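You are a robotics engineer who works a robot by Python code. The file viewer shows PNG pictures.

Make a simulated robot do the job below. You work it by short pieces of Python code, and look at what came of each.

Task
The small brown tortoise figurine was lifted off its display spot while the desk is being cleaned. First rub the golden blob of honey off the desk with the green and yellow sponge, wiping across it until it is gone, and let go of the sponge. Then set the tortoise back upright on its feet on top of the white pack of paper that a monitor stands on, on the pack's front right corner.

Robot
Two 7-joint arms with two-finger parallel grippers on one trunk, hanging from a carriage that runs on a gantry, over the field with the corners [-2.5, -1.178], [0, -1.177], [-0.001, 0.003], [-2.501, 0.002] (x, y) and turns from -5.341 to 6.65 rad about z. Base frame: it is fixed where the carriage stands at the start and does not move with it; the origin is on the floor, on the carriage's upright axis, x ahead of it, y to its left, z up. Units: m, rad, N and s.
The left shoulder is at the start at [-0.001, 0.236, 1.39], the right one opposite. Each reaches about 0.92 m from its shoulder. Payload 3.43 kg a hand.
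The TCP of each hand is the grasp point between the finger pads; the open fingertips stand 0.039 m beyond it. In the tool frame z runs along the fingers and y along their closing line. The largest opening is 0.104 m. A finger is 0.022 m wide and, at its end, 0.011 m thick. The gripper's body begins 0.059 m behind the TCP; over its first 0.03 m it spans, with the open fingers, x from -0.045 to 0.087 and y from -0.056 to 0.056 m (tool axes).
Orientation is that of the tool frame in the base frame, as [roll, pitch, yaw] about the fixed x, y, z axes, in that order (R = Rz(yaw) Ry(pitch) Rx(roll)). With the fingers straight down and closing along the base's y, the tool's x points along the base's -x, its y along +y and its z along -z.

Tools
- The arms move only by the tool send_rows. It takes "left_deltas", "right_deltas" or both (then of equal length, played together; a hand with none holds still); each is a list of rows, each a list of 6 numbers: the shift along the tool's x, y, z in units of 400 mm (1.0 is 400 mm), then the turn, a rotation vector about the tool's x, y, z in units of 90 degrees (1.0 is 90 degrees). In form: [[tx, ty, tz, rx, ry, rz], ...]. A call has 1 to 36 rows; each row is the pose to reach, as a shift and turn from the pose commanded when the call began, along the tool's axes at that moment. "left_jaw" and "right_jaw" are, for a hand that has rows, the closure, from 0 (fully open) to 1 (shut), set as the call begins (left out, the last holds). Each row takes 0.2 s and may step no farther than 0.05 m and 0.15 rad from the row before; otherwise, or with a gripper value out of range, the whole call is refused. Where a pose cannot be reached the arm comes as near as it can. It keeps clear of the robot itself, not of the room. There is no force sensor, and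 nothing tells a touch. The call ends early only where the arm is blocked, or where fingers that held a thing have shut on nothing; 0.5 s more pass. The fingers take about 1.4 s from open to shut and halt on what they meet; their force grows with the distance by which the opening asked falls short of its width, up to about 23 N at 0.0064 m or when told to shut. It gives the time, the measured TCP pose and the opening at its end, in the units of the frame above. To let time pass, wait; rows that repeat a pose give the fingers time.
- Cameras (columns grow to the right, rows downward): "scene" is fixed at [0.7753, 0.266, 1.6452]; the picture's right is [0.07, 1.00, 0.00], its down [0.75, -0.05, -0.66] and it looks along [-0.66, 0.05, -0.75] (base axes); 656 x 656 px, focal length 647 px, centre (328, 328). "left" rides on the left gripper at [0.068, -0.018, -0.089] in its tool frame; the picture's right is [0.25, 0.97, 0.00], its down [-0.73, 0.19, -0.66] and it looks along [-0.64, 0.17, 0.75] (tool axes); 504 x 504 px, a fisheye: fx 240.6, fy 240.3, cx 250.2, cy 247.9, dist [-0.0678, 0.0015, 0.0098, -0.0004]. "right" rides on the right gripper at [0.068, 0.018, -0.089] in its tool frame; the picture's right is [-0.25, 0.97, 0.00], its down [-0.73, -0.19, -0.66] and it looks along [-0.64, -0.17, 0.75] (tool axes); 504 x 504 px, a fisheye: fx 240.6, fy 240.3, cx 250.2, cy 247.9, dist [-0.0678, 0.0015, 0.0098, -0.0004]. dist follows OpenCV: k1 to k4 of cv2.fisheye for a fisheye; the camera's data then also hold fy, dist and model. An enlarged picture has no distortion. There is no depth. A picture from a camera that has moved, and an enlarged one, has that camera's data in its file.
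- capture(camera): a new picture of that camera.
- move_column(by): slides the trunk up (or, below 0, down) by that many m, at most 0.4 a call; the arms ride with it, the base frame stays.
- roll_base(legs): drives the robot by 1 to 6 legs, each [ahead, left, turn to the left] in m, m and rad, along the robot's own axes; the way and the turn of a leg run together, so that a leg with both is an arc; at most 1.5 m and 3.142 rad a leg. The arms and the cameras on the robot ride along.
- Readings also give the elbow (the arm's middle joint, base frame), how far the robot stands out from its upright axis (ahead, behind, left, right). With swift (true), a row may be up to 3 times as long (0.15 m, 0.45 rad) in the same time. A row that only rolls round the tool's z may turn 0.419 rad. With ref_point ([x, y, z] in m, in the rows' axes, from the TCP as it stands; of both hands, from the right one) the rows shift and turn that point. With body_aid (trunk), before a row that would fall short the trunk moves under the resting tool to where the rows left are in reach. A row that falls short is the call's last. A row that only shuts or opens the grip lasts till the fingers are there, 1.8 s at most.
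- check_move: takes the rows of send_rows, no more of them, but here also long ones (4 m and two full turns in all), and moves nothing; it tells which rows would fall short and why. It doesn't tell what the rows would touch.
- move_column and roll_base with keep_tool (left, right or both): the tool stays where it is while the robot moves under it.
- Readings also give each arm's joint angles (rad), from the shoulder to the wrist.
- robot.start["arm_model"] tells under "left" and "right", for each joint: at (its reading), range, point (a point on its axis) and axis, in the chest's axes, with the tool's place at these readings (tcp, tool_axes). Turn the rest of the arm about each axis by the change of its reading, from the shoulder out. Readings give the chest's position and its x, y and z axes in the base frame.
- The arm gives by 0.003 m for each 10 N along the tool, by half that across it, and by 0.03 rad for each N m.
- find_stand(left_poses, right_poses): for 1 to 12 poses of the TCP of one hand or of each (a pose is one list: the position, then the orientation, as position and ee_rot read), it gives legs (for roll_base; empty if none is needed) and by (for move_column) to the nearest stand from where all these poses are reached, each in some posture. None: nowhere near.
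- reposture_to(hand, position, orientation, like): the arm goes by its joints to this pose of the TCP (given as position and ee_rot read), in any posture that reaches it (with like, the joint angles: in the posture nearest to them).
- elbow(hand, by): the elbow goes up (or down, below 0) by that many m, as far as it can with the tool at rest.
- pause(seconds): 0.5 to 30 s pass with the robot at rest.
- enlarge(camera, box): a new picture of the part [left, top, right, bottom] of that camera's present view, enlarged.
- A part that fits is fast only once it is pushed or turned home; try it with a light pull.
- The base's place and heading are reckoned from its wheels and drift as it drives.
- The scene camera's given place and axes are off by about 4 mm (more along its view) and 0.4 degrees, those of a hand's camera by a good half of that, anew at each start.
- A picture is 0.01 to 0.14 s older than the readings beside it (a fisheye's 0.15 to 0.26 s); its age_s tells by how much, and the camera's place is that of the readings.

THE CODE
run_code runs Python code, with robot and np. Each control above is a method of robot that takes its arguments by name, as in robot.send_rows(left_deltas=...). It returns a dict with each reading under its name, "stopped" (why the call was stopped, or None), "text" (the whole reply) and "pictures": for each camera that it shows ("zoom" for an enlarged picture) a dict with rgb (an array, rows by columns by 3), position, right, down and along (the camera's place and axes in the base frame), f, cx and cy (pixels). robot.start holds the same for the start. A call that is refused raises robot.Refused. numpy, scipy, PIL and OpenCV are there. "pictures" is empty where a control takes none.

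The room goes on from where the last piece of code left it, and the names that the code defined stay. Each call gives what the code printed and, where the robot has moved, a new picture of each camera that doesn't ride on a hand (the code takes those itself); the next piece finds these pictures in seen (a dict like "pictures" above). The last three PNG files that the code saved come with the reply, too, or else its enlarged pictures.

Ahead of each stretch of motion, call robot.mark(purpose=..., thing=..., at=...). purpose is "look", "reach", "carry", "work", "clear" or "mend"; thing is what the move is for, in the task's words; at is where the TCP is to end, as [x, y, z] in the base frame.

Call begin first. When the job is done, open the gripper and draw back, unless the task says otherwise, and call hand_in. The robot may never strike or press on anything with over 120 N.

Request:
begin()

```text
The code runs in /workdir/runs/start0.
clock: 0.0
left_position: [0.3046, 0.4667, 0.9698]
left_ee_rot: [-3.141, 0.0, 3.141]
left_gripper_width: 0.104
left_joint angles: [0.648, -0.197, 0.298, 1.866, 2.091, 2.583, 1.445]
left_elbow: [0.0178, 0.2496, 1.0726]
right_position: [0.475, 0.0302, 1.053]
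right_ee_rot: [3.14, -0.001, 3.141]
right_gripper_width: 0.1041
right_joint angles: [-0.51, 0.56, -0.08, 1.569, 1.887, 2.817, 2.398]
right_elbow: [0.1676, -0.1418, 1.1286]
trunk travel left (down, up): [-0.403, 0.237]
robot x, y, heading: [-0.0027, 0.0009, 0.002]
stands out: [0.539, 0.106, 0.533, 0.332]
chest position: [-0.0005, -0.0004, 1.3898]
chest axes: [[1.0, 0.0, 0.0], [0.0, 1.0, 0.0], [0.0, 0.0, 1.0]]
at 0 s; pictures: scene
```

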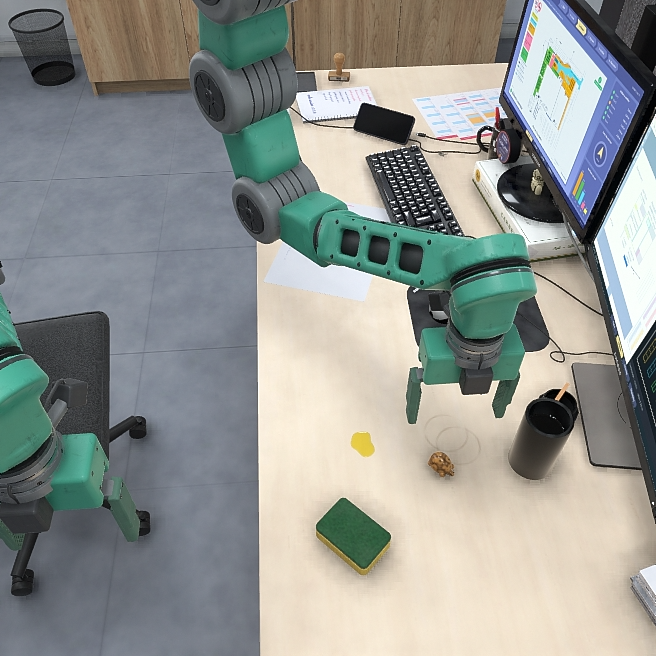

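```python
from PIL import Image
import json
print(robot.start.keys())
print(robot.start['arm_model'])
def save(p,name):
    Image.fromarray(p['rgb']).save(name)
def info(p):
    return {k:v for k,v in p.items() if k!='rgb'}
S0=robot.start['pictures']['scene']; print(info(S0))
L0=robot.capture(camera='left')['pictures']['left']; print(info(L0))
R0=robot.capture(camera='right')['pictures']['right']; print(info(R0))
save(L0,'L0.png'); save(R0,'R0.png')
z=robot.enlarge(camera='scene',box=[440,90,620,270])['pictures']['zoom']; print(info(z), z['rgb'].shape); save(z,'z_pack.png'); Zpack=z
```

```text
dict_keys(['stopped', 'text', 'clock', 'left_position', 'left_ee_rot', 'left_gripper_width', 'left_joint angles', 'left_elbow', 'right_position', 'right_ee_rot', 'right_gripper_width', 'right_joint angles', 'right_elbow', 'trunk travel left (down, up)', 'robot x, y, heading', 'stands out', 'chest position', 'chest axes', 'pictures', 'arm_model'])
{'left': {'at': [0.64699, -0.19687, 0.29828, 1.86523, 2.0916, 2.58291, 1.44443], 'range': [[-1.8675, 1.8675], [-1.15192, 2.16421], [-0.45379, 1.65806], [0.03491, 2.56563], [-2.86234, 2.86234], [-2.86234, 2.86234], [-3.00197, 3.00197]], 'point': [[0.0, 0.2359, 0.1028], [0.0, 0.2359, 0.0], [-0.0252, 0.2168, -0.1586], [0.0176, 0.2492, -0.3156], [0.1179, 0.325, -0.3038], [0.3064, 0.4674, -0.2051], [0.3064, 0.4674, -0.2751]], 'axis': [[0.0, 0.0, 1.0], [0.6028, -0.7979, 0.0], [0.6028, -0.7979, 0.0], [0.6028, -0.7979, 0.0], [-0.7362, -0.5562, -0.3855], [-0.859, -0.109, 0.5002], [0.0001, 0.0001, 1.0]], 'slides': [False, False, False, False, False, False, False], 'tcp': [0.3064, 0.4674, -0.4195], 'tool_axes': [[-1.0, 0.0001, 0.0001], [0.0001, 1.0, -0.0001], [-0.0001, -0.0001, -1.0]]}, 'right': {'at': [-0.50999, 0.56095, -0.07959, 1.5687, 1.88722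, 2.81766, 2.39721], 'range': [[-1.8675, 1.8675], [-1.15192, 2.16421], [-0.45379, 1.65806], [0.03491, 2.56563], [-2.86234, 2.86234], [-2.86234, 2.86234], [-3.00197, 3.00197]], 'point': [[0.0, -0.2359, 0.1028], [0.0, -0.2359, 0.0], [0.0751, -0.1939, -0.1369], [0.1694, -0.1412, -0.2629], [0.2779, -0.0805, -0.2406], [0.4762, 0.0304, -0.1225], [0.4762, 0.0305, -0.1925]], 'axis': [[0.0, 0.0, -1.0], [0.4881, -0.8728, 0.0], [0.4881, -0.8728, 0.0], [0.4881, -0.8728, 0.0], [0.7745, 0.4331, 0.461], [0.587, 0.637, -0.4997], [0.0001, 0.0007, -1.0]], 'slides': [False, False, False, False, False, False, False], 'tcp': [0.4762, 0.0306, -0.337], 'tool_axes': [[-1.0, 0.0005, -0.0001], [0.0005, 1.0, 0.0007], [0.0001, 0.0007, -1.0]]}}
{'position': array([0.7753, 0.266 , 1.6452]), 'right': array([0.0712, 0.9975, 0.    ]), 'down': array([ 0.7457, -0.0532, -0.6642]), 'along': array([-0.6625,  0.0473, -0.7476]), 'f': 647.2, 'cx': 328.0, 'cy': 328.0, 'age_s': 0.076}
{'position': array([0.2376, 0.4486, 1.0588]), 'right': array([-2.509e-01,  9.680e-01, -6.000e-04]), 'down': array([0.7298, 0.1896, 0.6568]), 'along': array([ 0.636 ,  0.1644, -0.7541]), 'f': 240.6, 'cx': 250.2, 'cy': 247.9, 'fy': 240.3, 'dist': array([-0.0678,  0.0015,  0.0098, -0.0004]), 'model': 'fisheye', 'age_s': 0.186}
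{'position': array([0.407 , 0.0483, 1.1407]), 'right': array([0.2533, 0.9674, 0.0015]), 'down': array([ 0.7282, -0.1917,  0.6581]), 'along': array([ 0.6369, -0.1655, -0.753 ]), 'f': 240.6, 'cx': 250.2, 'cy': 247.9, 'fy': 240.3, 'dist': array([-0.0678,  0.0015,  0.0098, -0.0004]), 'model': 'fisheye', 'age_s': 0.217}
{'position': array([0.7753, 0.266 , 1.6452]), 'right': array([0.0712, 0.9975, 0.    ]), 'down': array([ 0.7457, -0.0532, -0.6642]), 'along': array([-0.6625,  0.0473, -0.7476]), 'f': 2358.7, 'cx': -408.2, 'cy': 867.4, 'age_s': 0.076} (656, 656, 3)
at 0 s; pictures: L0.png, R0.png, z_pack.png
```

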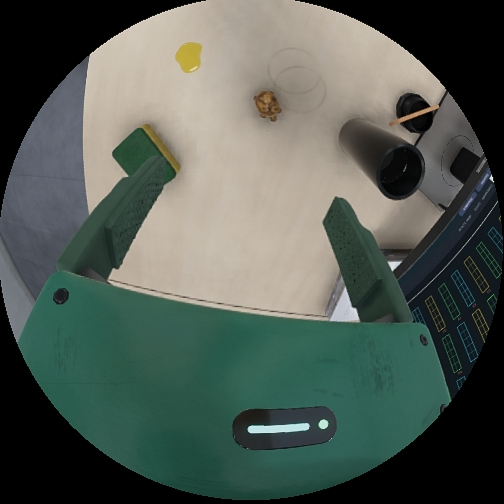

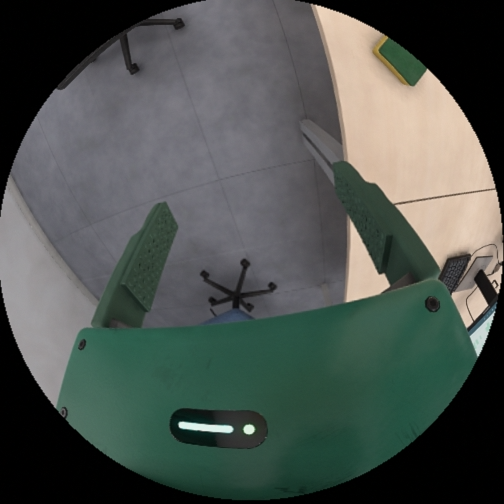

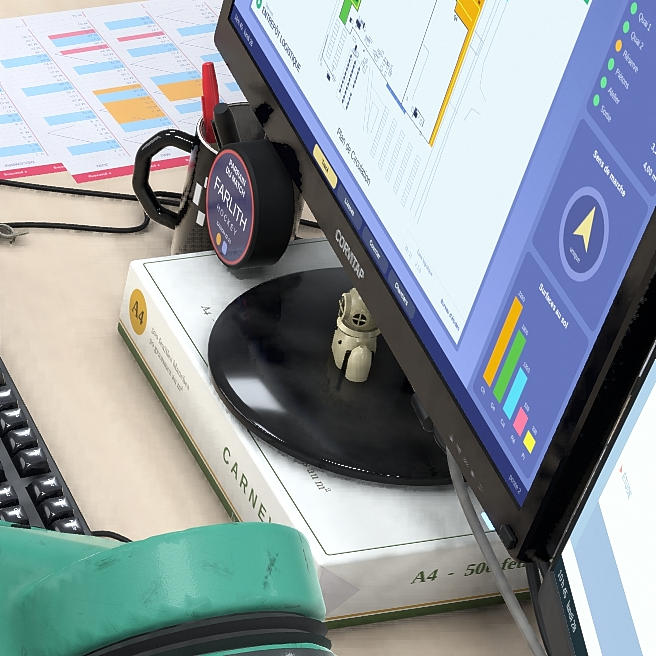

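```python
Zs=robot.enlarge(camera='scene',box=[295,475,415,595])['pictures']['zoom']; save(Zs,'z_sponge.png')
Zt=robot.enlarge(camera='scene',box=[410,435,470,495])['pictures']['zoom']; save(Zt,'z_tort.png')
Zh=robot.enlarge(camera='scene',box=[310,390,420,500])['pictures']['zoom']; save(Zh,'z_honey.png')
for z in (Zs,Zt,Zh): print(info(z))
```

```text
{'position': array([0.7753, 0.266 , 1.6452]), 'right': array([0.0712, 0.9975, 0.    ]), 'down': array([ 0.7457, -0.0532, -0.6642]), 'along': array([-0.6625,  0.0473, -0.7476]), 'f': 3538.0, 'cx': 180.4, 'cy': -803.6, 'age_s': 0.076}
{'position': array([0.7753, 0.266 , 1.6452]), 'right': array([0.0712, 0.9975, 0.    ]), 'down': array([ 0.7457, -0.0532, -0.6642]), 'along': array([-0.6625,  0.0473, -0.7476]), 'f': 7076.0, 'cx': -896.5, 'cy': -1169.9, 'age_s': 0.076}
{'position': array([0.7753, 0.266 , 1.6452]), 'right': array([0.0712, 0.9975, 0.    ]), 'down': array([ 0.7457, -0.0532, -0.6642]), 'along': array([-0.6625,  0.0473, -0.7476]), 'f': 3859.6, 'cx': 107.3, 'cy': -369.7, 'age_s': 0.076}
at 0 s; pictures: z_sponge.png, z_tort.png, z_honey.png
```

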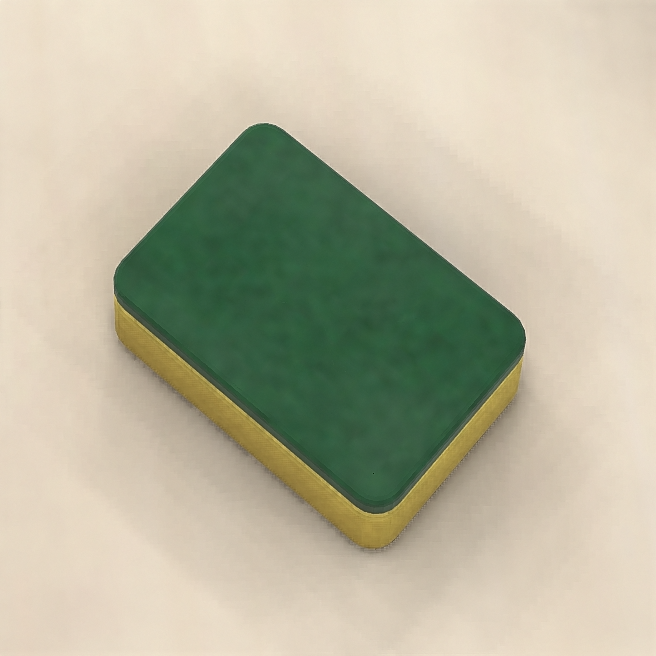

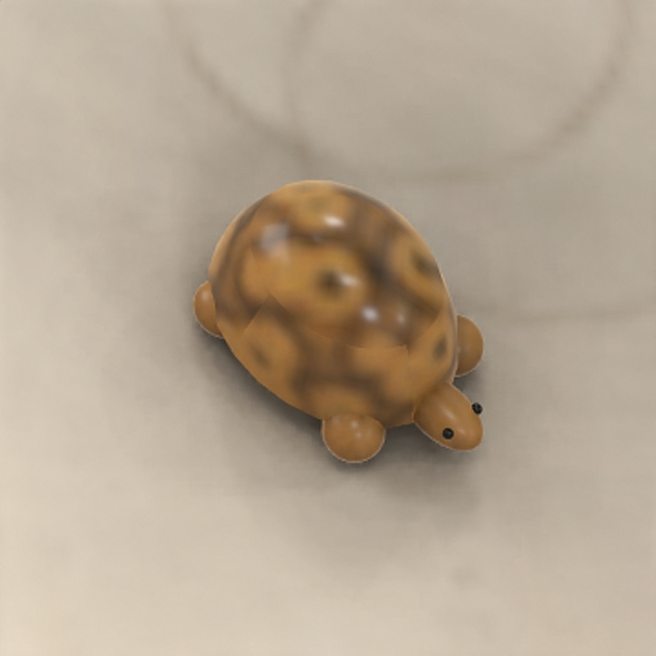

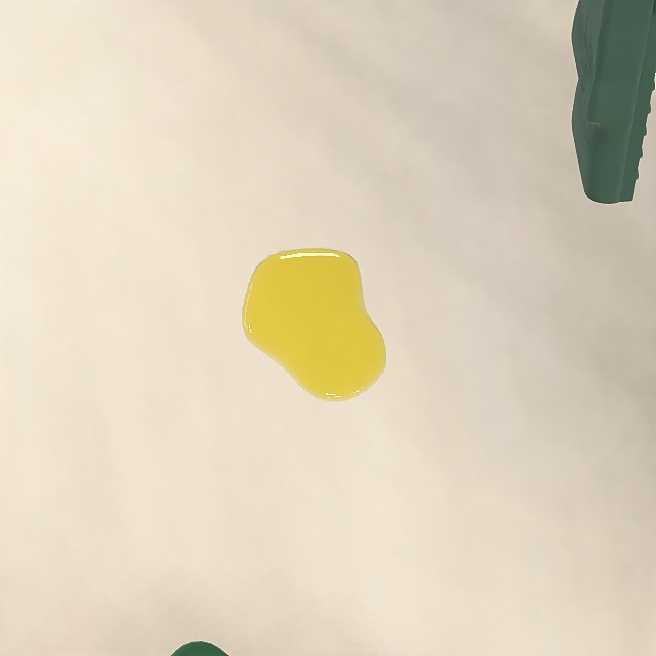

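```python
Ls=robot.enlarge(camera='left',box=[100,105,200,205])['pictures']['zoom']; save(Ls,'l_sponge.png')
Lt=robot.enlarge(camera='left',box=[237,75,297,135])['pictures']['zoom']; save(Lt,'l_tort.png')
Lh=robot.enlarge(camera='left',box=[150,18,230,98])['pictures']['zoom']; save(Lh,'l_honey.png')
for z in (Ls,Lt,Lh): print(info(z), z['rgb'].shape)
```

```text
{'position': array([0.2376, 0.4486, 1.0588]), 'right': array([-2.509e-01,  9.680e-01, -6.000e-04]), 'down': array([0.7298, 0.1896, 0.6568]), 'along': array([ 0.636 ,  0.1644, -0.7541]), 'f': 709.1, 'cx': 656.3, 'cy': 630.0, 'age_s': 0.186} (504, 504, 3)
{'position': array([0.2376, 0.4486, 1.0588]), 'right': array([-2.509e-01,  9.680e-01, -6.000e-04]), 'down': array([0.7298, 0.1896, 0.6568]), 'along': array([ 0.636 ,  0.1644, -0.7541]), 'f': 1178.2, 'cx': 142.8, 'cy': 1113.8, 'age_s': 0.186} (504, 504, 3)
{'position': array([0.2376, 0.4486, 1.0588]), 'right': array([-2.509e-01,  9.680e-01, -6.000e-04]), 'down': array([0.7298, 0.1896, 0.6568]), 'along': array([ 0.636 ,  0.1644, -0.7541]), 'f': 449.7, 'cx': 457.6, 'cy': 840.9, 'age_s': 0.186} (504, 504, 3)
at 0 s; pictures: l_sponge.png, l_tort.png, l_honey.png
```

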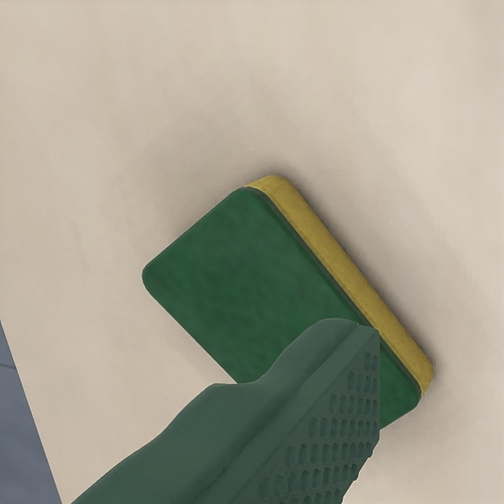

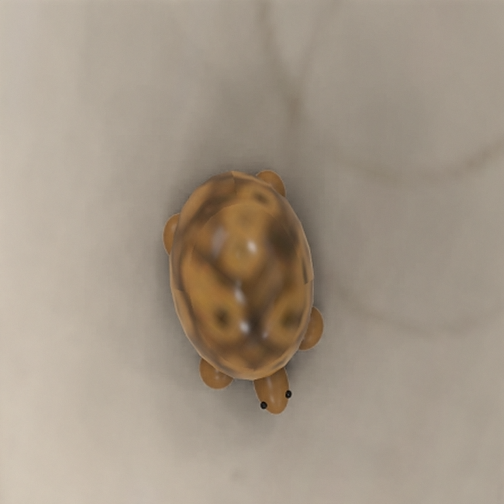

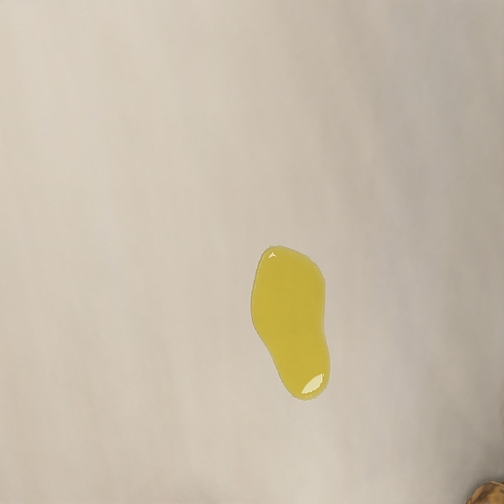

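```python
import cv2
from scipy.spatial.transform import Rotation as Rot
np.set_printoptions(precision=4,suppress=True,linewidth=150)
def ray(p,u,v):
    if p.get('model')=='fisheye':
        K=np.array([[p['f'],0,p['cx']],[0,p['fy'],p['cy']],[0,0,1]])
        x,y=(u-p['cx'])/p['f'],(v-p['cy'])/p['fy']
        rd=np.hypot(x,y); th=rd; k=p['dist']
        for _ in range(30):
            f=th*(1+k[0]*th**2+k[1]*th**4+k[2]*th**6+k[3]*th**8)-rd
            df=1+3*k[0]*th**2+5*k[1]*th**4+7*k[2]*th**6+9*k[3]*th**8
            th-=f/df
        d=np.array([np.sin(th)*x/rd,np.sin(th)*y/rd,np.cos(th)])
    else:
        d=np.array([(u-p['cx'])/p['f'],(v-p['cy'])/p['f'],1])
    w=d[0]*np.array(p['right'])+d[1]*np.array(p['down'])+d[2]*np.array(p['along'])
    return np.array(p['position']),w/np.linalg.norm(w)
def onz(p,u,v,z):
    o,d=ray(p,u,v); return o+d*(z-o[2])/d[2]
def tri(*obs):
    A=np.zeros((3,3));b=np.zeros(3);rs=[ray(*o) for o in obs]
    for o,d in rs:
        M=np.eye(3)-np.outer(d,d);A+=M;b+=M@o
    X=np.linalg.solve(A,b)
    return X,[round(float(np.linalg.norm(np.cross(X-o,d))),4) for o,d in rs]
def proj(p,X):
    d=np.array(X)-p['position']; c=np.array([d@p['right'],d@p['down'],d@p['along']])
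    if p.get('model')=='fisheye':
        r=np.hypot(c[0],c[1]);th=np.arctan2(r,c[2]);k=p['dist']
        td=th*(1+k[0]*th**2+k[1]*th**4+k[2]*th**6+k[3]*th**8)
        return np.array([p['cx']+p['f']*td*c[0]/r,p['cy']+p['fy']*td*c[1]/r])
    return np.array([p['cx']+p['f']*c[0]/c[2],p['cy']+p['f']*c[1]/c[2]])
print('eyeA',tri((Zt,448,433),(Lt,263.5,405.5)))
print('eyeB',tri((Zt,477,408),(Lt,288.5,394.5)))
print('footFR',tri((Zt,353,435),(Lt,216,371)))
print('footFL',tri((Zt,455,345),(Lt,306,327)))
print('footRR',tri((Zt,222,308),(Lt,180,234)))
def ymask(p):
    a=p['rgb'].astype(float); m=(a[...,0]-a[...,2]>80)&(a[...,1]-a[...,2]>80)
    n,lab,st,c=cv2.connectedComponentsWithStats(m.astype(np.uint8)); i=1+np.argmax(st[1:,4])
    cs,_=cv2.findContours((lab==i).astype(np.uint8),cv2.RETR_EXTERNAL,cv2.CHAIN_APPROX_NONE)
    return cs[0][:,0,:]
for z in [0.72,0.73,0.74,0.75,0.76]:
    o=[]
    for p in (Zh,Lh):
        P=np.array([onz(p,u,v,z) for u,v in ymask(p)]); o.append((P.min(0)[:2],P.max(0)[:2]))
    print(z,o)
```

```text
eyeA (array([0.2868, 0.4929, 0.7316]), [0.0017, 0.0017])
eyeB (array([0.2831, 0.498 , 0.7315]), [0.0017, 0.0017])
footFR (array([0.2835, 0.4802, 0.727 ]), [0.0018, 0.0018])
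footFL (array([0.2697, 0.4982, 0.7259]), [0.0017, 0.0017])
footRR (array([0.2605, 0.465 , 0.7253]), [0.0022, 0.0022])
0.72 [(array([0.1911, 0.3439]), array([0.2391, 0.3816])), (array([0.1898, 0.3373]), array([0.2386, 0.375 ]))]
0.73 [(array([0.1974, 0.3431]), array([0.2449, 0.3804])), (array([0.1912, 0.3406]), array([0.2386, 0.3772]))]
0.74 [(array([0.2037, 0.3422]), array([0.2507, 0.3791])), (array([0.1926, 0.3439]), array([0.2385, 0.3794]))]
0.75 [(array([0.2101, 0.3414]), array([0.2565, 0.3779])), (array([0.194 , 0.3472]), array([0.2385, 0.3816]))]
0.76 [(array([0.2164, 0.3405]), array([0.2623, 0.3766])), (array([0.1954, 0.3505]), array([0.2385, 0.3837]))]
at 0 s; pictures: none, as the robot has not moved
```

```python
Rs=robot.enlarge(camera='right',box=[360,20,440,100])['pictures']['zoom']; save(Rs,'r_sponge.png')
def gmask(p):
    a=p['rgb'].astype(float); m=(a[...,1]-a[...,0]>18)&(a[...,1]<140)
    n,lab,st,c=cv2.connectedComponentsWithStats(m.astype(np.uint8)); i=1+np.argmax(st[1:,4])
    cs,_=cv2.findContours((lab==i).astype(np.uint8),cv2.RETR_EXTERNAL,cv2.CHAIN_APPROX_NONE)
    return cs[0][:,0,:]
for z in [0.742,0.746,0.75,0.754]:
    P=np.array([onz(Zs,u,v,z) for u,v in gmask(Zs)])
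    print(z,cv2.minAreaRect((P[:,:2]*1000).astype(np.float32)))
# height: near vertical edge
for zt in [0.745,0.75,0.755]:
    X=onz(Zs,376,505,zt); print(X,[ (zb,proj(Zs,[X[0],X[1],zb])) for zb in (zt-0.02,zt-0.025,zt-0.03)])
    print('  L',[onz(Ls,u,v,zt)[:2] for u,v in [(142,275),(250,187),(421,403)]])
    print('  S',[onz(Zs,u,v,zt)[:2] for u,v in [(114,280),(263,123),(525,335),(376,505)]])
Zp2=robot.enlarge(camera='scene',box=[500,190,600,290])['pictures']['zoom']; save(Zp2,'z_pack2.png')
Zp3=robot.enlarge(camera='scene',box=[380,0,656,276])['pictures']['zoom']; save(Zp3,'z_pack3.png')
```

```text
0.742 ((373.62835693359375, 331.5213623046875), (96.69631958007812, 66.33786010742188), 44.519378662109375)
0.746 ((375.4072265625, 331.231201171875), (96.26807403564453, 66.0440673828125), 44.5193977355957)
0.75 ((377.18609619140625, 330.9410705566406), (95.83982849121094, 65.75025939941406), 44.519405364990234)
0.754 ((378.9649963378906, 330.65081787109375), (95.41156768798828, 65.45650482177734), 44.51936340332031)
[0.4284 0.341  0.745 ] [(0.725, array([372.905 , 534.8344])), (0.72, array([372.1271, 542.1278])), (0.715, array([371.3555, 549.3624]))]
  L [array([0.3688, 0.2652]), array([0.3249, 0.3115]), array([0.3957, 0.3778])]
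  S [array([0.3631, 0.2776]), array([0.3205, 0.3213]), array([0.3862, 0.3852]), array([0.4284, 0.341 ])]
[0.4303 0.3406 0.75  ] [(0.73, array([372.8876, 534.998 ])), (0.725, array([372.1055, 542.3306])), (0.72, array([371.3297, 549.6038]))]
  L [array([0.3667, 0.2681]), array([0.3235, 0.3137]), array([0.3931, 0.3789])]
  S [array([0.3654, 0.2776]), array([0.3231, 0.321 ]), array([0.3883, 0.3846]), array([0.4303, 0.3406])]
[0.4323 0.3402 0.755 ] [(0.735, array([372.8699, 535.1634])), (0.73, array([372.0836, 542.5357])), (0.725, array([371.3037, 549.8479]))]
  L [array([0.3646, 0.2711]), array([0.3221, 0.3158]), array([0.3906, 0.3801])]
  S [array([0.3677, 0.2775]), array([0.3256, 0.3207]), array([0.3905, 0.3839]), array([0.4323, 0.3402])]
at 0 s; pictures: r_sponge.png, z_pack2.png, z_pack3.png
```

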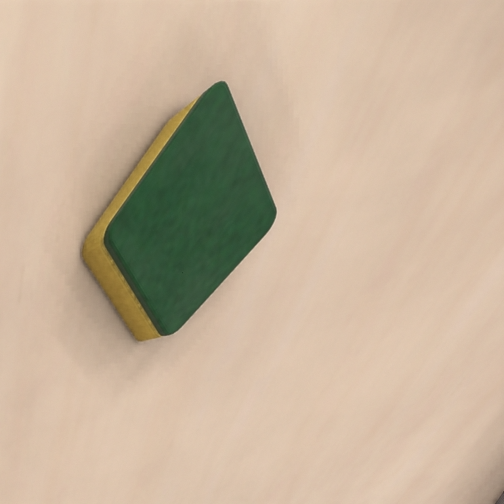

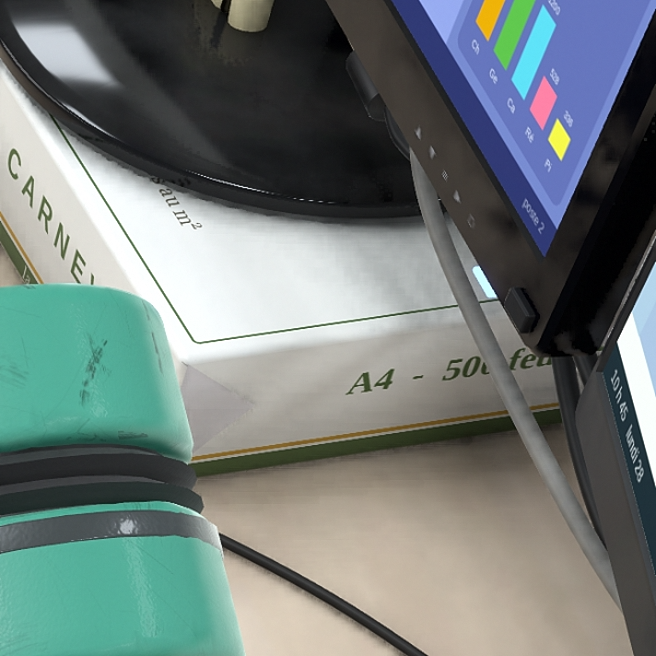

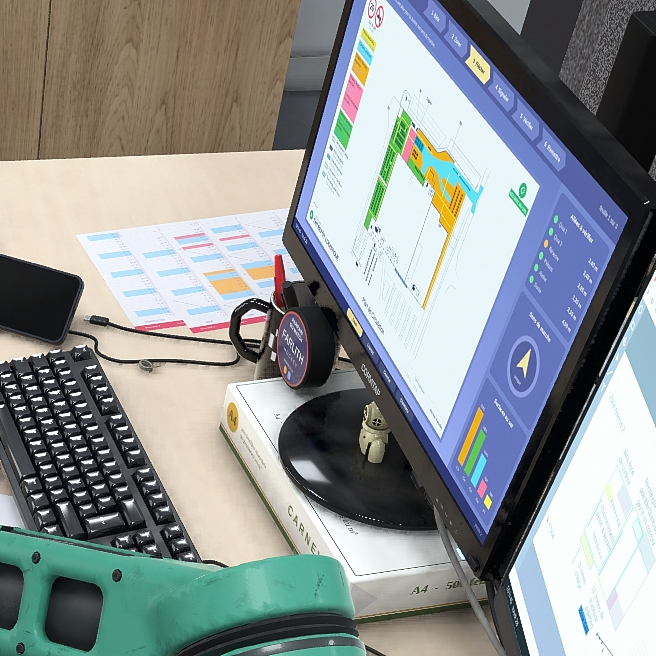

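```python
for z in [0.746,0.75,0.754]:
    P=np.array([onz(Rs,u,v,z) for u,v in gmask(Rs)])
    print('R',z,cv2.minAreaRect((P[:,:2]*1000).astype(np.float32)))
print('pack bottom right side',onz(Zp2,195,474,0.72),onz(Zp2,560,422,0.72))
print('pack bottom front left',onz(Zpack,118,330,0.72), onz(Zpack,232,520,0.72))
for z in (0.765,0.77,0.775):
    print(z,'FR',onz(Zp2,183,364,z),'FL',onz(Zpack,131,261,z),'line corner',onz(Zp2,196,342,z),'right edge',onz(Zp2,500,322,z))
print('mug',onz(S0,533,460,0.72), 'mouse',onz(S0,440,310,0.74),'paper',onz(S0,366,300,0.72),onz(S0,265,282,.72))
print('desk edge',onz(S0,260,650,0.72),onz(S0,257,280,0.72))
print('kbd',onz(S0,367,157,0.74),onz(S0,418,146,.74),onz(S0,463,235,.74))
print(robot.start['text'])
```

```text
R 0.746 ((378.6700134277344, 340.18896484375), (97.23881530761719, 66.8710708618164), 44.06120300292969)
R 0.75 ((378.9571228027344, 337.23089599609375), (96.25334930419922, 66.19338989257812), 44.06117630004883)
R 0.754 ((379.2442932128906, 334.27288818359375), (95.26792907714844, 65.51570129394531), 44.06117248535156)
pack bottom right side [-0.1988  0.7606  0.72  ] [-0.2147  0.8856  0.72  ]
pack bottom front left [-0.4916  0.7035  0.72  ] [-0.2969  0.73    0.72  ]
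0.765 FR [-0.2014  0.7469  0.765 ] FL [-0.5033  0.707   0.765 ] line corner [-0.2113  0.7538  0.765 ] right edge [-0.2139  0.8523  0.765 ]
0.77 FR [-0.1958  0.7441  0.77  ] FL [-0.496   0.7045  0.77  ] line corner [-0.2057  0.7511  0.77  ] right edge [-0.2083  0.849   0.77  ]
0.775 FR [-0.1903  0.7414  0.775 ] FL [-0.4888  0.702   0.775 ] line corner [-0.2001  0.7483  0.775 ] right edge [-0.2027  0.8456  0.775 ]
mug [0.2642 0.6352 0.72  ] mouse [-0.0576  0.5409  0.74  ] paper [-0.1135  0.4052  0.72  ] [-0.179   0.2052  0.72  ]
desk edge [0.5187 0.1939 0.72  ] [-0.186   0.1889  0.72  ]
kbd [-0.5779  0.4582  0.74  ] [-0.6165  0.5904  0.74  ] [-0.2724  0.6311  0.74  ]
clock: 0.0
left_position: [0.3046, 0.4667, 0.9698]
left_ee_rot: [-3.141, 0.0, 3.141]
left_gripper_width: 0.104
left_joint angles: [0.648, -0.197, 0.298, 1.866, 2.091, 2.583, 1.445]
left_elbow: [0.0178, 0.2496, 1.0726]
right_position: [0.475, 0.0302, 1.053]
right_ee_rot: [3.14, -0.001, 3.141]
right_gripper_width: 0.1041
right_joint angles: [-0.51, 0.56, -0.08, 1.569, 1.887, 2.817, 2.398]
right_elbow: [0.1676, -0.1418, 1.1286]
trunk travel left (down, up): [-0.403, 0.237]
robot x, y, heading: [-0.0027, 0.0009, 0.002]
stands out: [0.539, 0.106, 0.533, 0.332]
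chest position: [-0.0005, -0.0004, 1.3898]
chest axes: [[1.0, 0.0, 0.0], [0.0, 1.0, 0.0], [0.0, 0.0, 1.0]]
at 0 s; pictures: none, as the robot has not moved
```

```python
from scipy.spatial.transform import Slerp
from scipy.interpolate import PchipInterpolator
def Rof(e): return Rot.from_euler('xyz',e)
RD=Rof([np.pi,0,np.pi])
def Ryaw(deg): return Rot.from_euler('z',deg,degrees=True)*RD
cmd={'p':np.array(robot.start['left_position'],float),'R':Rof(robot.start['left_ee_rot'])}
def torows(poses,c=None):
    c=c or cmd
    return [list(map(float,np.r_[c['R'].inv().apply(p-c['p'])/0.4,(c['R'].inv()*R).as_rotvec()/(np.pi/2)])) for p,R in poses]
def ease(n,ramp=0.3):
    t=np.linspace(0,1,401); v=np.minimum(1,np.minimum(t,1-t)/ramp); s=np.cumsum(v); s=(s-s[0])/(s[-1]-s[0])
    return np.interp(np.arange(1,n+1)/n,t,s)
def bez(ctrl,s):
    P=[np.array(c,float) for c in ctrl]
    while len(P)>1: P=[(1-s)*a+s*b for a,b in zip(P[:-1],P[1:])]
    return P[0]
def curve(ctrl,R1,step=0.035,rstep=0.12,c=None,rspan=(0,1),nmin=2):
    c=c or cmd
    ctrl=[c['p']]+[np.array(x,float) for x in ctrl]
    ss=np.linspace(0,1,200); P=np.array([bez(ctrl,s) for s in ss]); L=np.r_[0,np.cumsum(np.linalg.norm(np.diff(P,axis=0),axis=1))]
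    ang=(c['R'].inv()*R1).magnitude()/(rspan[1]-rspan[0])
    n=max(nmin,int(np.ceil(max(L[-1]/step,ang/rstep)/0.7)))
    sl=Slerp([0,1],Rot.concatenate([c['R'],R1])); out=[]
    for e in ease(n):
        s=np.interp(e*L[-1],L,ss) if L[-1]>1e-9 else e
        out.append((bez(ctrl,s),sl(np.clip((e-rspan[0])/(rspan[1]-rspan[0]),0,1))))
    return out
last=None
def go(poses,jaw=None,**kw):
    global last
    a=dict(left_deltas=torows(poses),**kw)
    if jaw is not None: a['left_jaw']=jaw
    r=robot.send_rows(**a); last=r
    cmd['p'],cmd['R']=np.array(poses[-1][0]),poses[-1][1]
    print('n',len(poses),'stopped',r['stopped'],'t',r['clock'],'pos',r['left_position'],'cmd',cmd['p'],'rot',r['left_ee_rot'],'rerr',(Rof(r['left_ee_rot'])*cmd['R'].inv()).as_rotvec(),'w',r['left_gripper_width'],'q',r['left_joint angles'],'chest',r['chest position'])
    return r
def chk(poses):
    r=robot.check_move(left_deltas=torows([(np.array(p,float),R) for p,R in poses])); print(r['text']); return r
Rs_=Ryaw(44.4)
chk([([0.378,0.33,0.83],Rs_),([0.378,0.33,0.77],Rs_),([0.14,0.36,0.768],Rs_),([0.378,0.33,0.77],Rs_),([0.378,0.33,0.83],Rs_),([0.268,0.48,0.82],Ryaw(36)),([0.268,0.48,0.765],Ryaw(36))])
def Rtilt(yaw,tilt):  # tilt about tool y
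    return Ryaw(yaw)*Rot.from_euler('y',tilt,degrees=True)
for yaw in (36,67,97,127):
  for tilt in (0,-15,-25):
    R=Rtilt(yaw,tilt); p=np.array([-0.23,0.77,0.785])-0.03*R.apply([0,0,1])
    r=robot.find_stand(left_poses=[list(map(float,np.r_[p,R.as_euler('xyz')]))]); print(yaw,tilt,R.apply([0,0,1]),r['text'][:200])
```

```text
left hand would fall short: row 2, 3, 4, 5 (row 2: joint 7 at its end (1 is at the shoulder); short by 0.059 m and 0.0 rad; another posture of the arm reaches the last pose; with body_aid the robot looks for a place from which the rows are in reach)
36 0 [-0.  0. -1.] legs: [[-0.075, 0.0, 0.0]]
by: -0.3
36 -15 [ 0.2094  0.1521 -0.9659] legs: [[-0.15, -0.0001, 0.0]]
by: -0.2
36 -25 [ 0.3419  0.2484 -0.9063] legs: [[0.0, 0.0, 0.262]]
by: -0.3
67 0 [-0.  0. -1.] legs: [[-0.075, 0.0, 0.0]]
by: -0.3
67 -15 [ 0.1011  0.2382 -0.9659] legs: [[-0.15, -0.0001, 0.0]]
by: -0.1
67 -25 [ 0.1651  0.389  -0.9063] legs: [[0.0, 0.0, 0.262]]
by: -0.1
97 0 [-0. -0. -1.] legs: [[-0.075, 0.0, 0.0]]
by: -0.3
97 -15 [-0.0315  0.2569 -0.9659] legs: [[-0.15, -0.0001, 0.0]]
by: -0.1
97 -25 [-0.0515  0.4195 -0.9063] legs: [[0.0, 0.0, 0.262]]
by: -0.1
127 0 [-0. -0. -1.] legs: [[-0.075, 0.0, 0.0]]
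by: -0.3
127 -15 [-0.1558  0.2067 -0.9659] legs: [[-0.075, 0.0, 0.0]]
by: -0.1
127 -25 [-0.2543  0.3375 -0.9063] legs: [[-0.075, 0.0, 0.0]]
by: -0.1
at 0 s; pictures: scene
```

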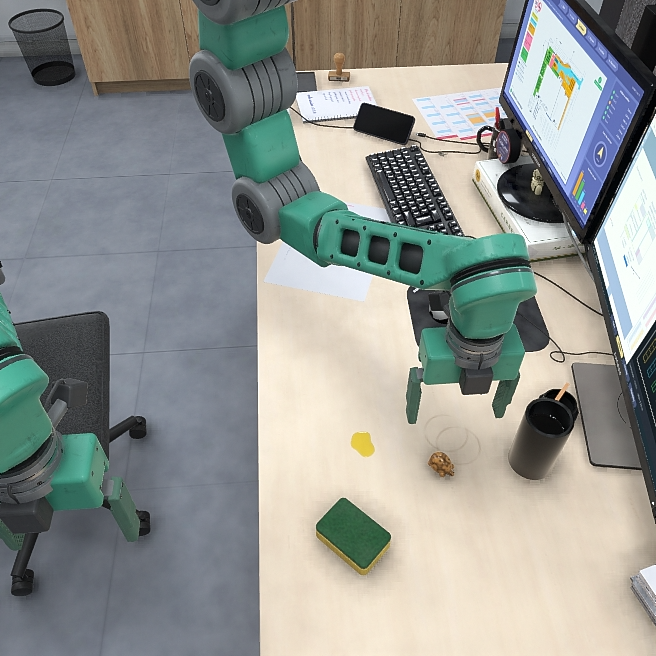

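```python
from scipy.optimize import least_squares
AM=robot.start['arm_model']['left']
def fk(q,chest=np.array([0,0,1.39]),head=0.):
    R=Rot.from_euler('z',head).as_matrix(); t=np.array(chest,float); pts=[]
    for i in range(7):
        a=np.array(AM['axis'][i]);a=a/np.linalg.norm(a);p=np.array(AM['point'][i])
        pts.append(R@p+t)
        Ri=Rot.from_rotvec(a*(q[i]-AM['at'][i])).as_matrix()
        t=t+R@(p-Ri@p); R=R@Ri
    return R@np.array(AM['tcp'])+t, Rot.from_matrix(R@np.array(AM['tool_axes']).T), np.array(pts)
lo,hi=np.array(AM['range']).T
def ik(p,R,q0,chest,head=0.):
    def f(q):
        P,Q,_=fk(q,chest,head); return np.r_[(P-p)*10,(Q*R.inv()).as_rotvec()*3,(q-q0)*0.02]
    s=least_squares(f,np.clip(q0,lo+1e-3,hi-1e-3),bounds=(lo,hi)); return s.x,np.linalg.norm(s.fun[:6])
def follow(wps,q,chest,n=5,head=0.):
    p0,R0_,_=fk(q,chest,head)
    for p,R in wps:
        sl=Slerp([0,1],Rot.concatenate([R0_,R]))
        for s in np.linspace(0,1,n+1)[1:]:
            q,e=ik(p0+(np.array(p)-p0)*s,sl(s),q,chest,head)
        p0,R0_=np.array(p),R
        print('  ',np.round(p,3),np.round(q,2),round(e,3),'elbow',np.round(fk(q,chest,head)[2][3],2))
    return q
q0=np.array(robot.start['left_joint angles'])
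for dz in (0,-0.1,-0.15,-0.2):
    print(dz)
    follow([([0.378,0.33,0.77],Rs_),([0.14,0.36,0.768],Rs_),([0.268,0.48,0.765],Ryaw(36)),([0.1,0.5,0.9],Ryaw(60)),([-0.23,0.77,0.815],Ryaw(97))],q0,np.array([0,0,1.39+dz]))
```

```text
0
   [0.378 0.33  0.77 ] [ 0.29  0.07 -0.23  1.64  2.6   1.82  3.  ] 0.235 elbow [0.02 0.24 1.06]
   [0.14  0.36  0.768] [ 0.73 -0.52 -0.27  2.12  2.67  1.58  2.72] 0.0 elbow [-0.13  0.12  1.11]
   [0.268 0.48  0.765] [ 0.74 -0.02 -0.23  1.7   2.61  1.74  2.49] 0.0 elbow [-0.    0.23  1.06]
   [0.1 0.5 0.9] [ 1.21 -0.35 -0.11  2.23  2.36  2.21  2.2 ] 0.0 elbow [-0.03  0.15  1.08]
   [-0.23   0.77   0.815] [ 1.87  0.74 -0.24  0.86  2.55  1.62  2.5 ] 0.519 elbow [-0.06  0.44  1.15]
-0.1
   [0.378 0.33  0.77 ] [ 0.24 -0.11  0.05  1.77  2.41  2.13  2.94] 0.0 elbow [0.01 0.24 0.97]
   [0.14  0.36  0.768] [ 0.73 -0.73 -0.01  2.3   2.53  1.89  2.58] 0.0 elbow [-0.14  0.11  1.02]
   [0.268 0.48  0.765] [ 0.74 -0.2   0.06  1.84  2.42  2.11  2.31] 0.0 elbow [-0.01  0.23  0.97]
   [0.1 0.5 0.9] [ 1.21 -0.55  0.39  2.18  1.99  2.7   1.83] 0.0 elbow [-0.03  0.17  0.99]
   [-0.23   0.77   0.815] [1.87 0.52 0.05 1.08 2.36 2.03 2.28] 0.519 elbow [-0.06  0.43  1.03]
-0.15
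   [0.378 0.33  0.77 ] [ 0.24 -0.11  0.1   1.86  2.27  2.35  2.8 ] 0.0 elbow [0.02 0.24 0.92]
   [0.14  0.36  0.768] [ 0.73 -0.76  0.02  2.42  2.44  2.08  2.49] 0.0 elbow [-0.14  0.11  0.98]
   [0.268 0.48  0.765] [ 0.74 -0.21  0.12  1.92  2.29  2.32  2.18] 0.0 elbow [-0.01  0.23  0.92]
   [0.1 0.5 0.9] [ 1.21 -0.81  0.89  1.99  1.84  2.86  1.68] 0.0 elbow [-0.02  0.17  0.97]
   [-0.23   0.77   0.815] [1.87 0.41 0.32 1.02 2.27 2.18 2.18] 0.519 elbow [-0.06  0.43  1.  ]
-0.2
   [0.378 0.33  0.77 ] [ 0.24 -0.11  0.16  1.92  2.07  2.61  2.6 ] 0.0 elbow [0.03 0.24 0.87]
   [0.14  0.36  0.768] [ 0.73 -0.76  0.06  2.52  2.3   2.3   2.35] 0.0 elbow [-0.14  0.11  0.93]
   [0.268 0.48  0.765] [ 0.74 -0.22  0.21  1.97  2.1   2.57  1.99] 0.0 elbow [0.   0.24 0.87]
   [0.1 0.5 0.9] [ 1.21 -1.1   1.36  1.81  1.84  2.86  1.68] 0.0 elbow [-0.02  0.17  0.97]
   [-0.23   0.77   0.815] [1.87 0.31 0.65 0.85 2.21 2.28 2.11] 0.519 elbow [-0.06  0.43  0.97]
at 0 s; pictures: none, as the robot has not moved
```

```python
robot.mark(purpose='reach',thing='green and yellow sponge',at=[0.378,0.330,0.771])
r=robot.move_column(by=-0.15); print(r['text'])
cmd['p']=np.array(r['left_position'],float); cmd['R']=Rof(r['left_ee_rot'])
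L1=robot.capture(camera='left')['pictures']['left']; save(L1,'L1.png')
c=proj(L1,[0.27,0.481,0.735]); print(c)
Lt1=robot.enlarge(camera='left',box=[int(c[0]-45),int(c[1]-45),int(c[0]+45),int(c[1]+45)])['pictures']['zoom']; save(Lt1,'l_tort1.png')
chk([([0.378,0.33,0.82],Rs_),([0.378,0.33,0.77],Rs_),([0.14,0.36,0.768],Rs_),([0.378,0.33,0.77],Rs_),([0.378,0.33,0.83],Rs_),([0.268,0.48,0.82],Ryaw(36)),([0.268,0.48,0.765],Ryaw(36))])
```

```text
clock: 2.4
left_position: [0.306, 0.4672, 0.8202]
left_ee_rot: [-3.141, 0.0, 3.141]
left_gripper_width: 0.104
left_joint angles: [0.648, -0.194, 0.291, 1.869, 2.089, 2.587, 1.442]
left_elbow: [0.0164, 0.2494, 0.9239]
right_position: [0.4753, 0.03, 0.9036]
right_ee_rot: [3.14, -0.001, 3.141]
right_gripper_width: 0.1041
right_joint angles: [-0.51, 0.562, -0.084, 1.573, 1.883, 2.82, 2.395]
right_elbow: [0.1651, -0.1417, 0.9796]
trunk travel left (down, up): [-0.253, 0.387]
robot x, y, heading: [-0.0027, 0.0009, 0.002]
stands out: [0.539, 0.105, 0.533, 0.332]
chest position: [-0.0005, 0.0006, 1.2401]
chest axes: [[1.0, 0.0, 0.0001], [0.0, 1.0, 0.0], [-0.0001, 0.0, 1.0]]
[281.6386 131.3338]
every row is in reach
at 2 s; pictures: scene, L1.png, l_tort1.png
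```

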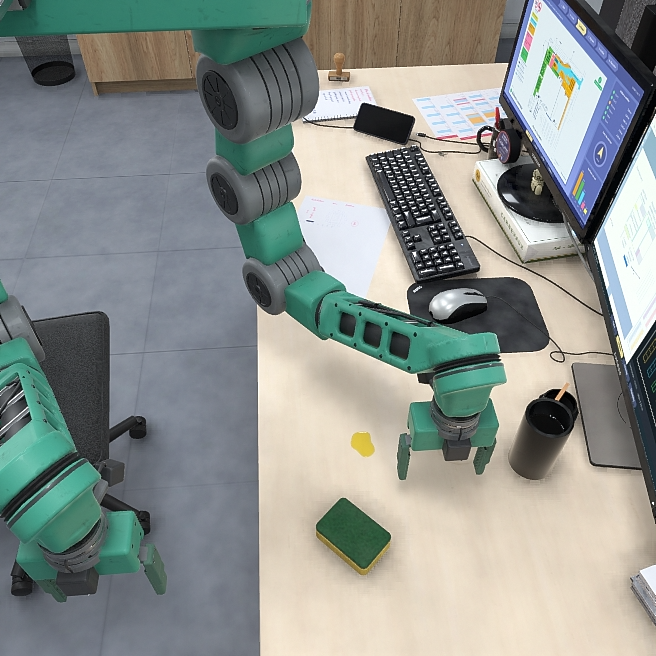

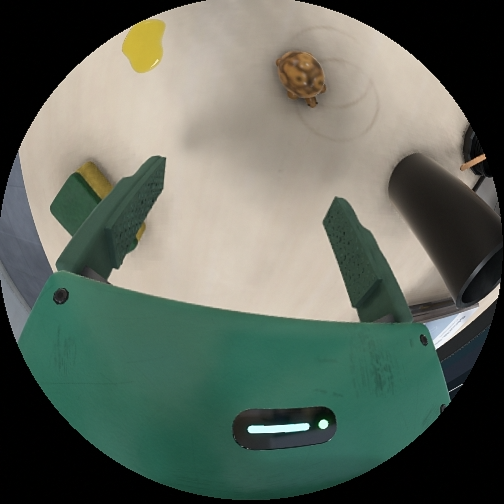

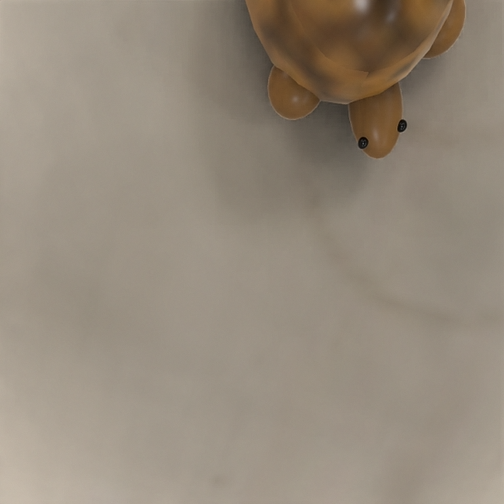

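```python
print(info(L1)); print(info(Lt1))
print(proj(L0,[0.27,0.481,0.735]), onz(L1,301,76,0.735), onz(L0,266,104,0.735))
print(tri((Lt1,363,143),(Lt,263.5,405.5)), tri((Lt1,363,143),(Zt,448,433)))
print(onz(L1,144,45,0.72),onz(L0,189,57,0.72))
```

```text
{'position': array([0.2381, 0.4491, 0.9087]), 'right': array([-0.2518,  0.9678,  0.    ]), 'down': array([0.7296, 0.1898, 0.657 ]), 'along': array([ 0.6358,  0.1655, -0.7539]), 'f': 240.6, 'cx': 250.2, 'cy': 247.9, 'fy': 240.3, 'dist': array([-0.0678,  0.0015,  0.0098, -0.0004]), 'model': 'fisheye', 'age_s': 0.186}
{'position': array([0.2381, 0.4491, 0.9087]), 'right': array([-0.2518,  0.9678,  0.    ]), 'down': array([0.7296, 0.1898, 0.657 ]), 'along': array([ 0.6358,  0.1655, -0.7539]), 'f': 880.4, 'cx': 102.1, 'cy': 777.9, 'age_s': 0.186}
[268.0777 108.5194] [0.2229 0.4815 0.735 ] [0.2644 0.4766 0.735 ]
(array([0.248 , 0.4568, 0.9188]), [0.0142, 0.0142]) (array([0.2454, 0.5143, 0.6539]), [0.0002, 0.0002])
[0.2145 0.3573 0.72  ] [0.214  0.3572 0.72  ]
at 2 s; pictures: none, as the robot has not moved
```

```python
Lt1=robot.enlarge(camera='left',box=[256,33,346,123])['pictures']['zoom']; save(Lt1,'l_tort1.png')
Zs1=robot.enlarge(camera='scene',box=[295,475,415,595])['pictures']['zoom']
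P=np.array([onz(Zs1,u,v,0.75) for u,v in gmask(Zs1)]); print(cv2.minAreaRect((P[:,:2]*1000).astype(np.float32)))
Lh1=robot.enlarge(camera='left',box=[105,5,185,85])['pictures']['zoom']
for z in [0.71,0.72,0.73]:
    o=[]
    for p in (L0,L1):
        q=dict(p); a=p['rgb'].copy(); a[110:]=0; a[:,230:]=0; q['rgb']=a
        P=np.array([onz(p,u,v,z) for u,v in ymask(q)]); o.append((P.min(0)[:2],P.max(0)[:2]))
    print(z,o)
Zp4=robot.enlarge(camera='scene',box=[490,170,600,280])['pictures']['zoom']; save(Zp4,'z_pack4.png')
Ls1=robot.enlarge(camera='left',box=[40,145,160,265])['pictures']['zoom']; save(Ls1,'l_sponge1.png')
```

```text
((377.1741638183594, 330.9859619140625), (95.79810333251953, 65.61202239990234), 44.497100830078125)
0.71 [(array([0.1894, 0.3348]), array([0.2367, 0.3713])), (array([0.1878, 0.3307]), array([0.239 , 0.3708]))]
0.72 [(array([0.1907, 0.338 ]), array([0.2368, 0.3735])), (array([0.1903, 0.3366]), array([0.239 , 0.3748]))]
0.73 [(array([0.1921, 0.3413]), array([0.2368, 0.3757])), (array([0.1929, 0.3426]), array([0.2389, 0.3787]))]
at 2 s; pictures: l_tort1.png, z_pack4.png, l_sponge1.png
```

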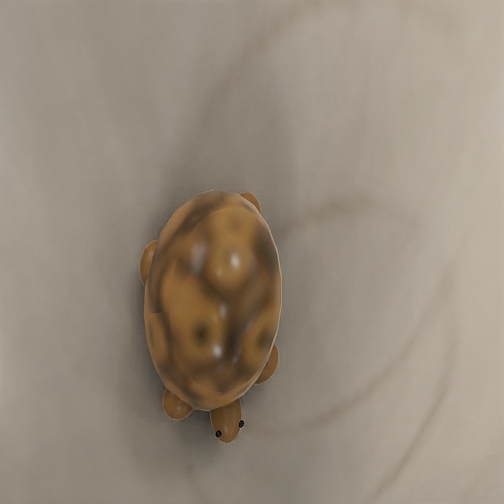

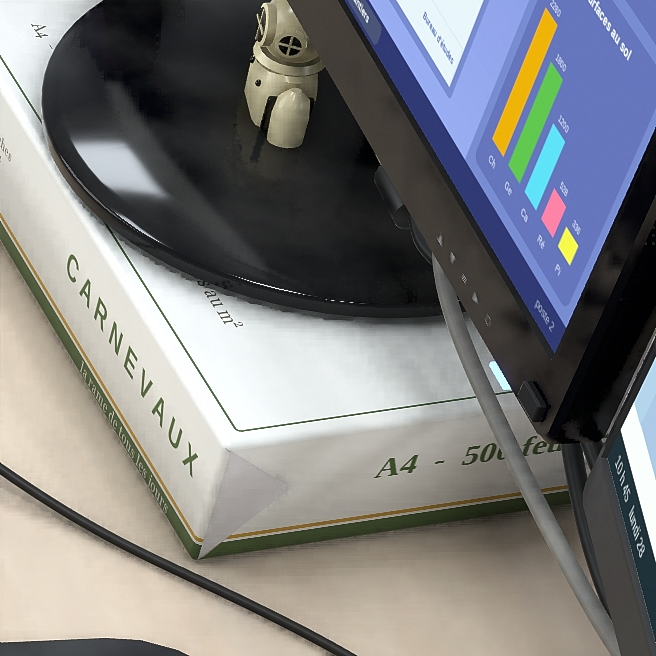

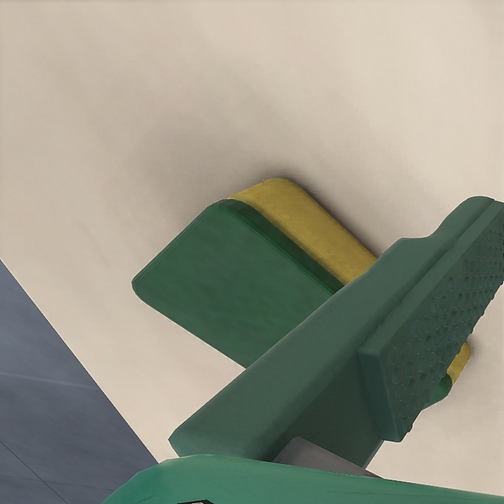

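```python
robot.mark(purpose='reach',thing='green and yellow sponge',at=[0.378,0.330,0.770])
r=go(curve([[0.35,0.38,0.835],[0.378,0.330,0.815]],Rs_),jaw=0)
L2=robot.capture(camera='left')['pictures']['left']; save(L2,'L2.png')
c=proj(L2,[0.378,0.330,0.75]); print(c)
Ls2=robot.enlarge(camera='left',box=[int(c[0]-90),int(c[1]-90),int(c[0]+90),int(c[1]+90)])['pictures']['zoom']; save(Ls2,'l_sponge2.png')
```

```text
n 10 stopped None t 4.9 pos [0.3777, 0.3306, 0.8125] cmd [0.378 0.33  0.815] rot [-3.141, 0.002, -2.369] rerr [ 0.001  -0.0018 -0.0023] w 0.104 q [0.244, -0.101, 0.133, 1.93, 2.105, 2.564, 2.634] chest [-0.0007, 0.0006, 1.24]
[249.8613 180.0531]
at 5 s; pictures: scene, L2.png, l_sponge2.png
```

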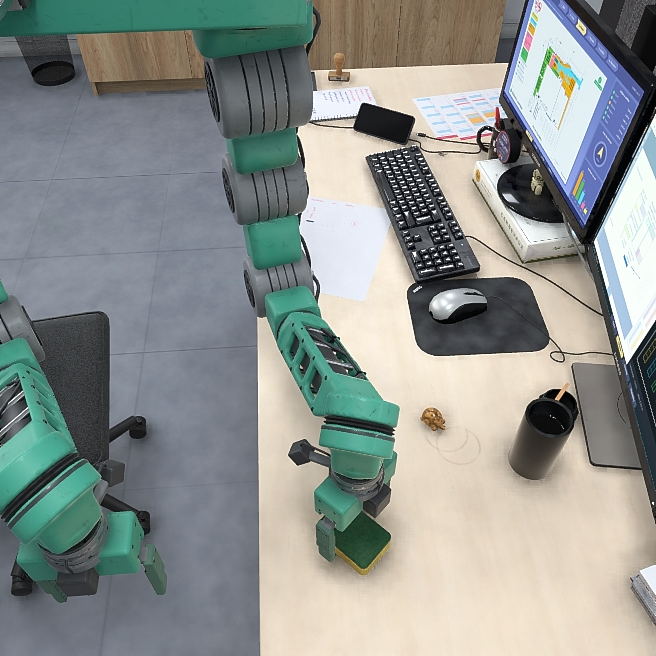

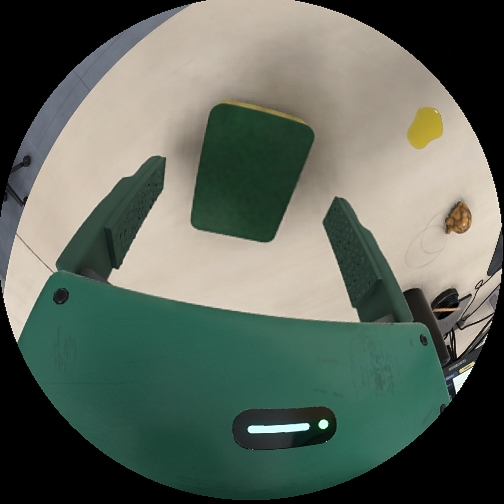

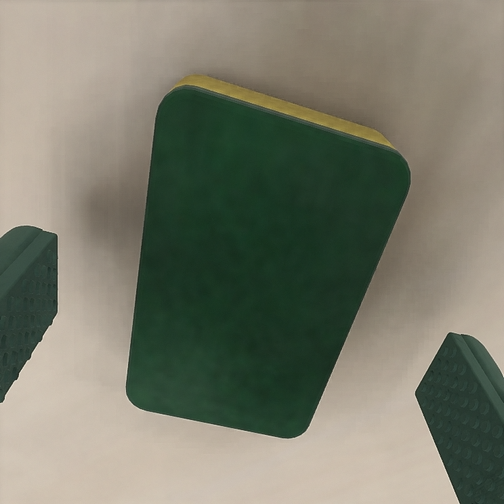

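```python
def gmask2(p,seed):
    a=p['rgb'].astype(float); m=(a[...,1]-a[...,0]>8)&(a[...,1]<140)
    n,lab=cv2.connectedComponents(m.astype(np.uint8)); i=lab[seed[1],seed[0]]
    cs,_=cv2.findContours((lab==i).astype(np.uint8),cv2.RETR_EXTERNAL,cv2.CHAIN_APPROX_NONE)
    return cs[0][:,0,:]
for z in [0.742,0.746,0.75,0.754]:
    P=np.array([onz(Ls2,u,v,z) for u,v in gmask2(Ls2,(250,250))]); print(z,cv2.minAreaRect((P[:,:2]*1000).astype(np.float32)))
print(info(Ls2))
Rm=Rof(r['left_ee_rot']); pm=np.array(r['left_position'])
print('cam in tool',Rm.inv().apply(Ls2['position']-pm))
for uv in [(165,157),(163,184),(336,197),(323,218)]:
    print(Rm.inv().apply(onz(L2,*uv,pm[2]-0.039)-pm))
for z in [0.715,0.72,0.725]:
    q=dict(L2); a=L2['rgb'].copy(); a[:,:380]=0; q['rgb']=a
    P=np.array([onz(L2,u,v,z) for u,v in ymask(q)]); print(z,P.min(0)[:2],P.max(0)[:2])
Zt2=robot.enlarge(camera='scene',box=[403,390,463,450])['pictures']['zoom']; save(Zt2,'z_tort2.png')
```

```text
0.742 ((382.2699890136719, 332.43048095703125), (106.90238189697266, 72.5753173828125), 44.271766662597656)
0.746 ((381.2386779785156, 330.8614501953125), (104.21134948730469, 70.74835205078125), 44.27173614501953)
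0.75 ((380.2073974609375, 329.2923583984375), (101.5202865600586, 68.92141723632812), 44.271728515625)
0.754 ((379.1760559082031, 327.72332763671875), (98.82923126220703, 67.094482421875), 44.271728515625)
{'position': array([0.3413, 0.2701, 0.9009]), 'right': array([-0.8565,  0.5161, -0.0019]), 'down': array([0.387 , 0.6448, 0.659 ]), 'along': array([ 0.3414,  0.5637, -0.752 ]), 'f': 507.7, 'cx': 255.6, 'cy': 448.8, 'age_s': 0.182}
cam in tool [ 0.0681 -0.018  -0.0885]
[ 0.0154 -0.0552  0.039 ]
[-0.0029 -0.0548  0.039 ]
[0.0154 0.0517 0.0389]
[-0.002  0.05   0.039]
0.715 [0.1836 0.3461] [0.2323 0.3835]
0.72 [0.1879 0.3441] [0.2352 0.3804]
0.725 [0.1921 0.3421] [0.2382 0.3774]
at 5 s; pictures: z_tort2.png
```

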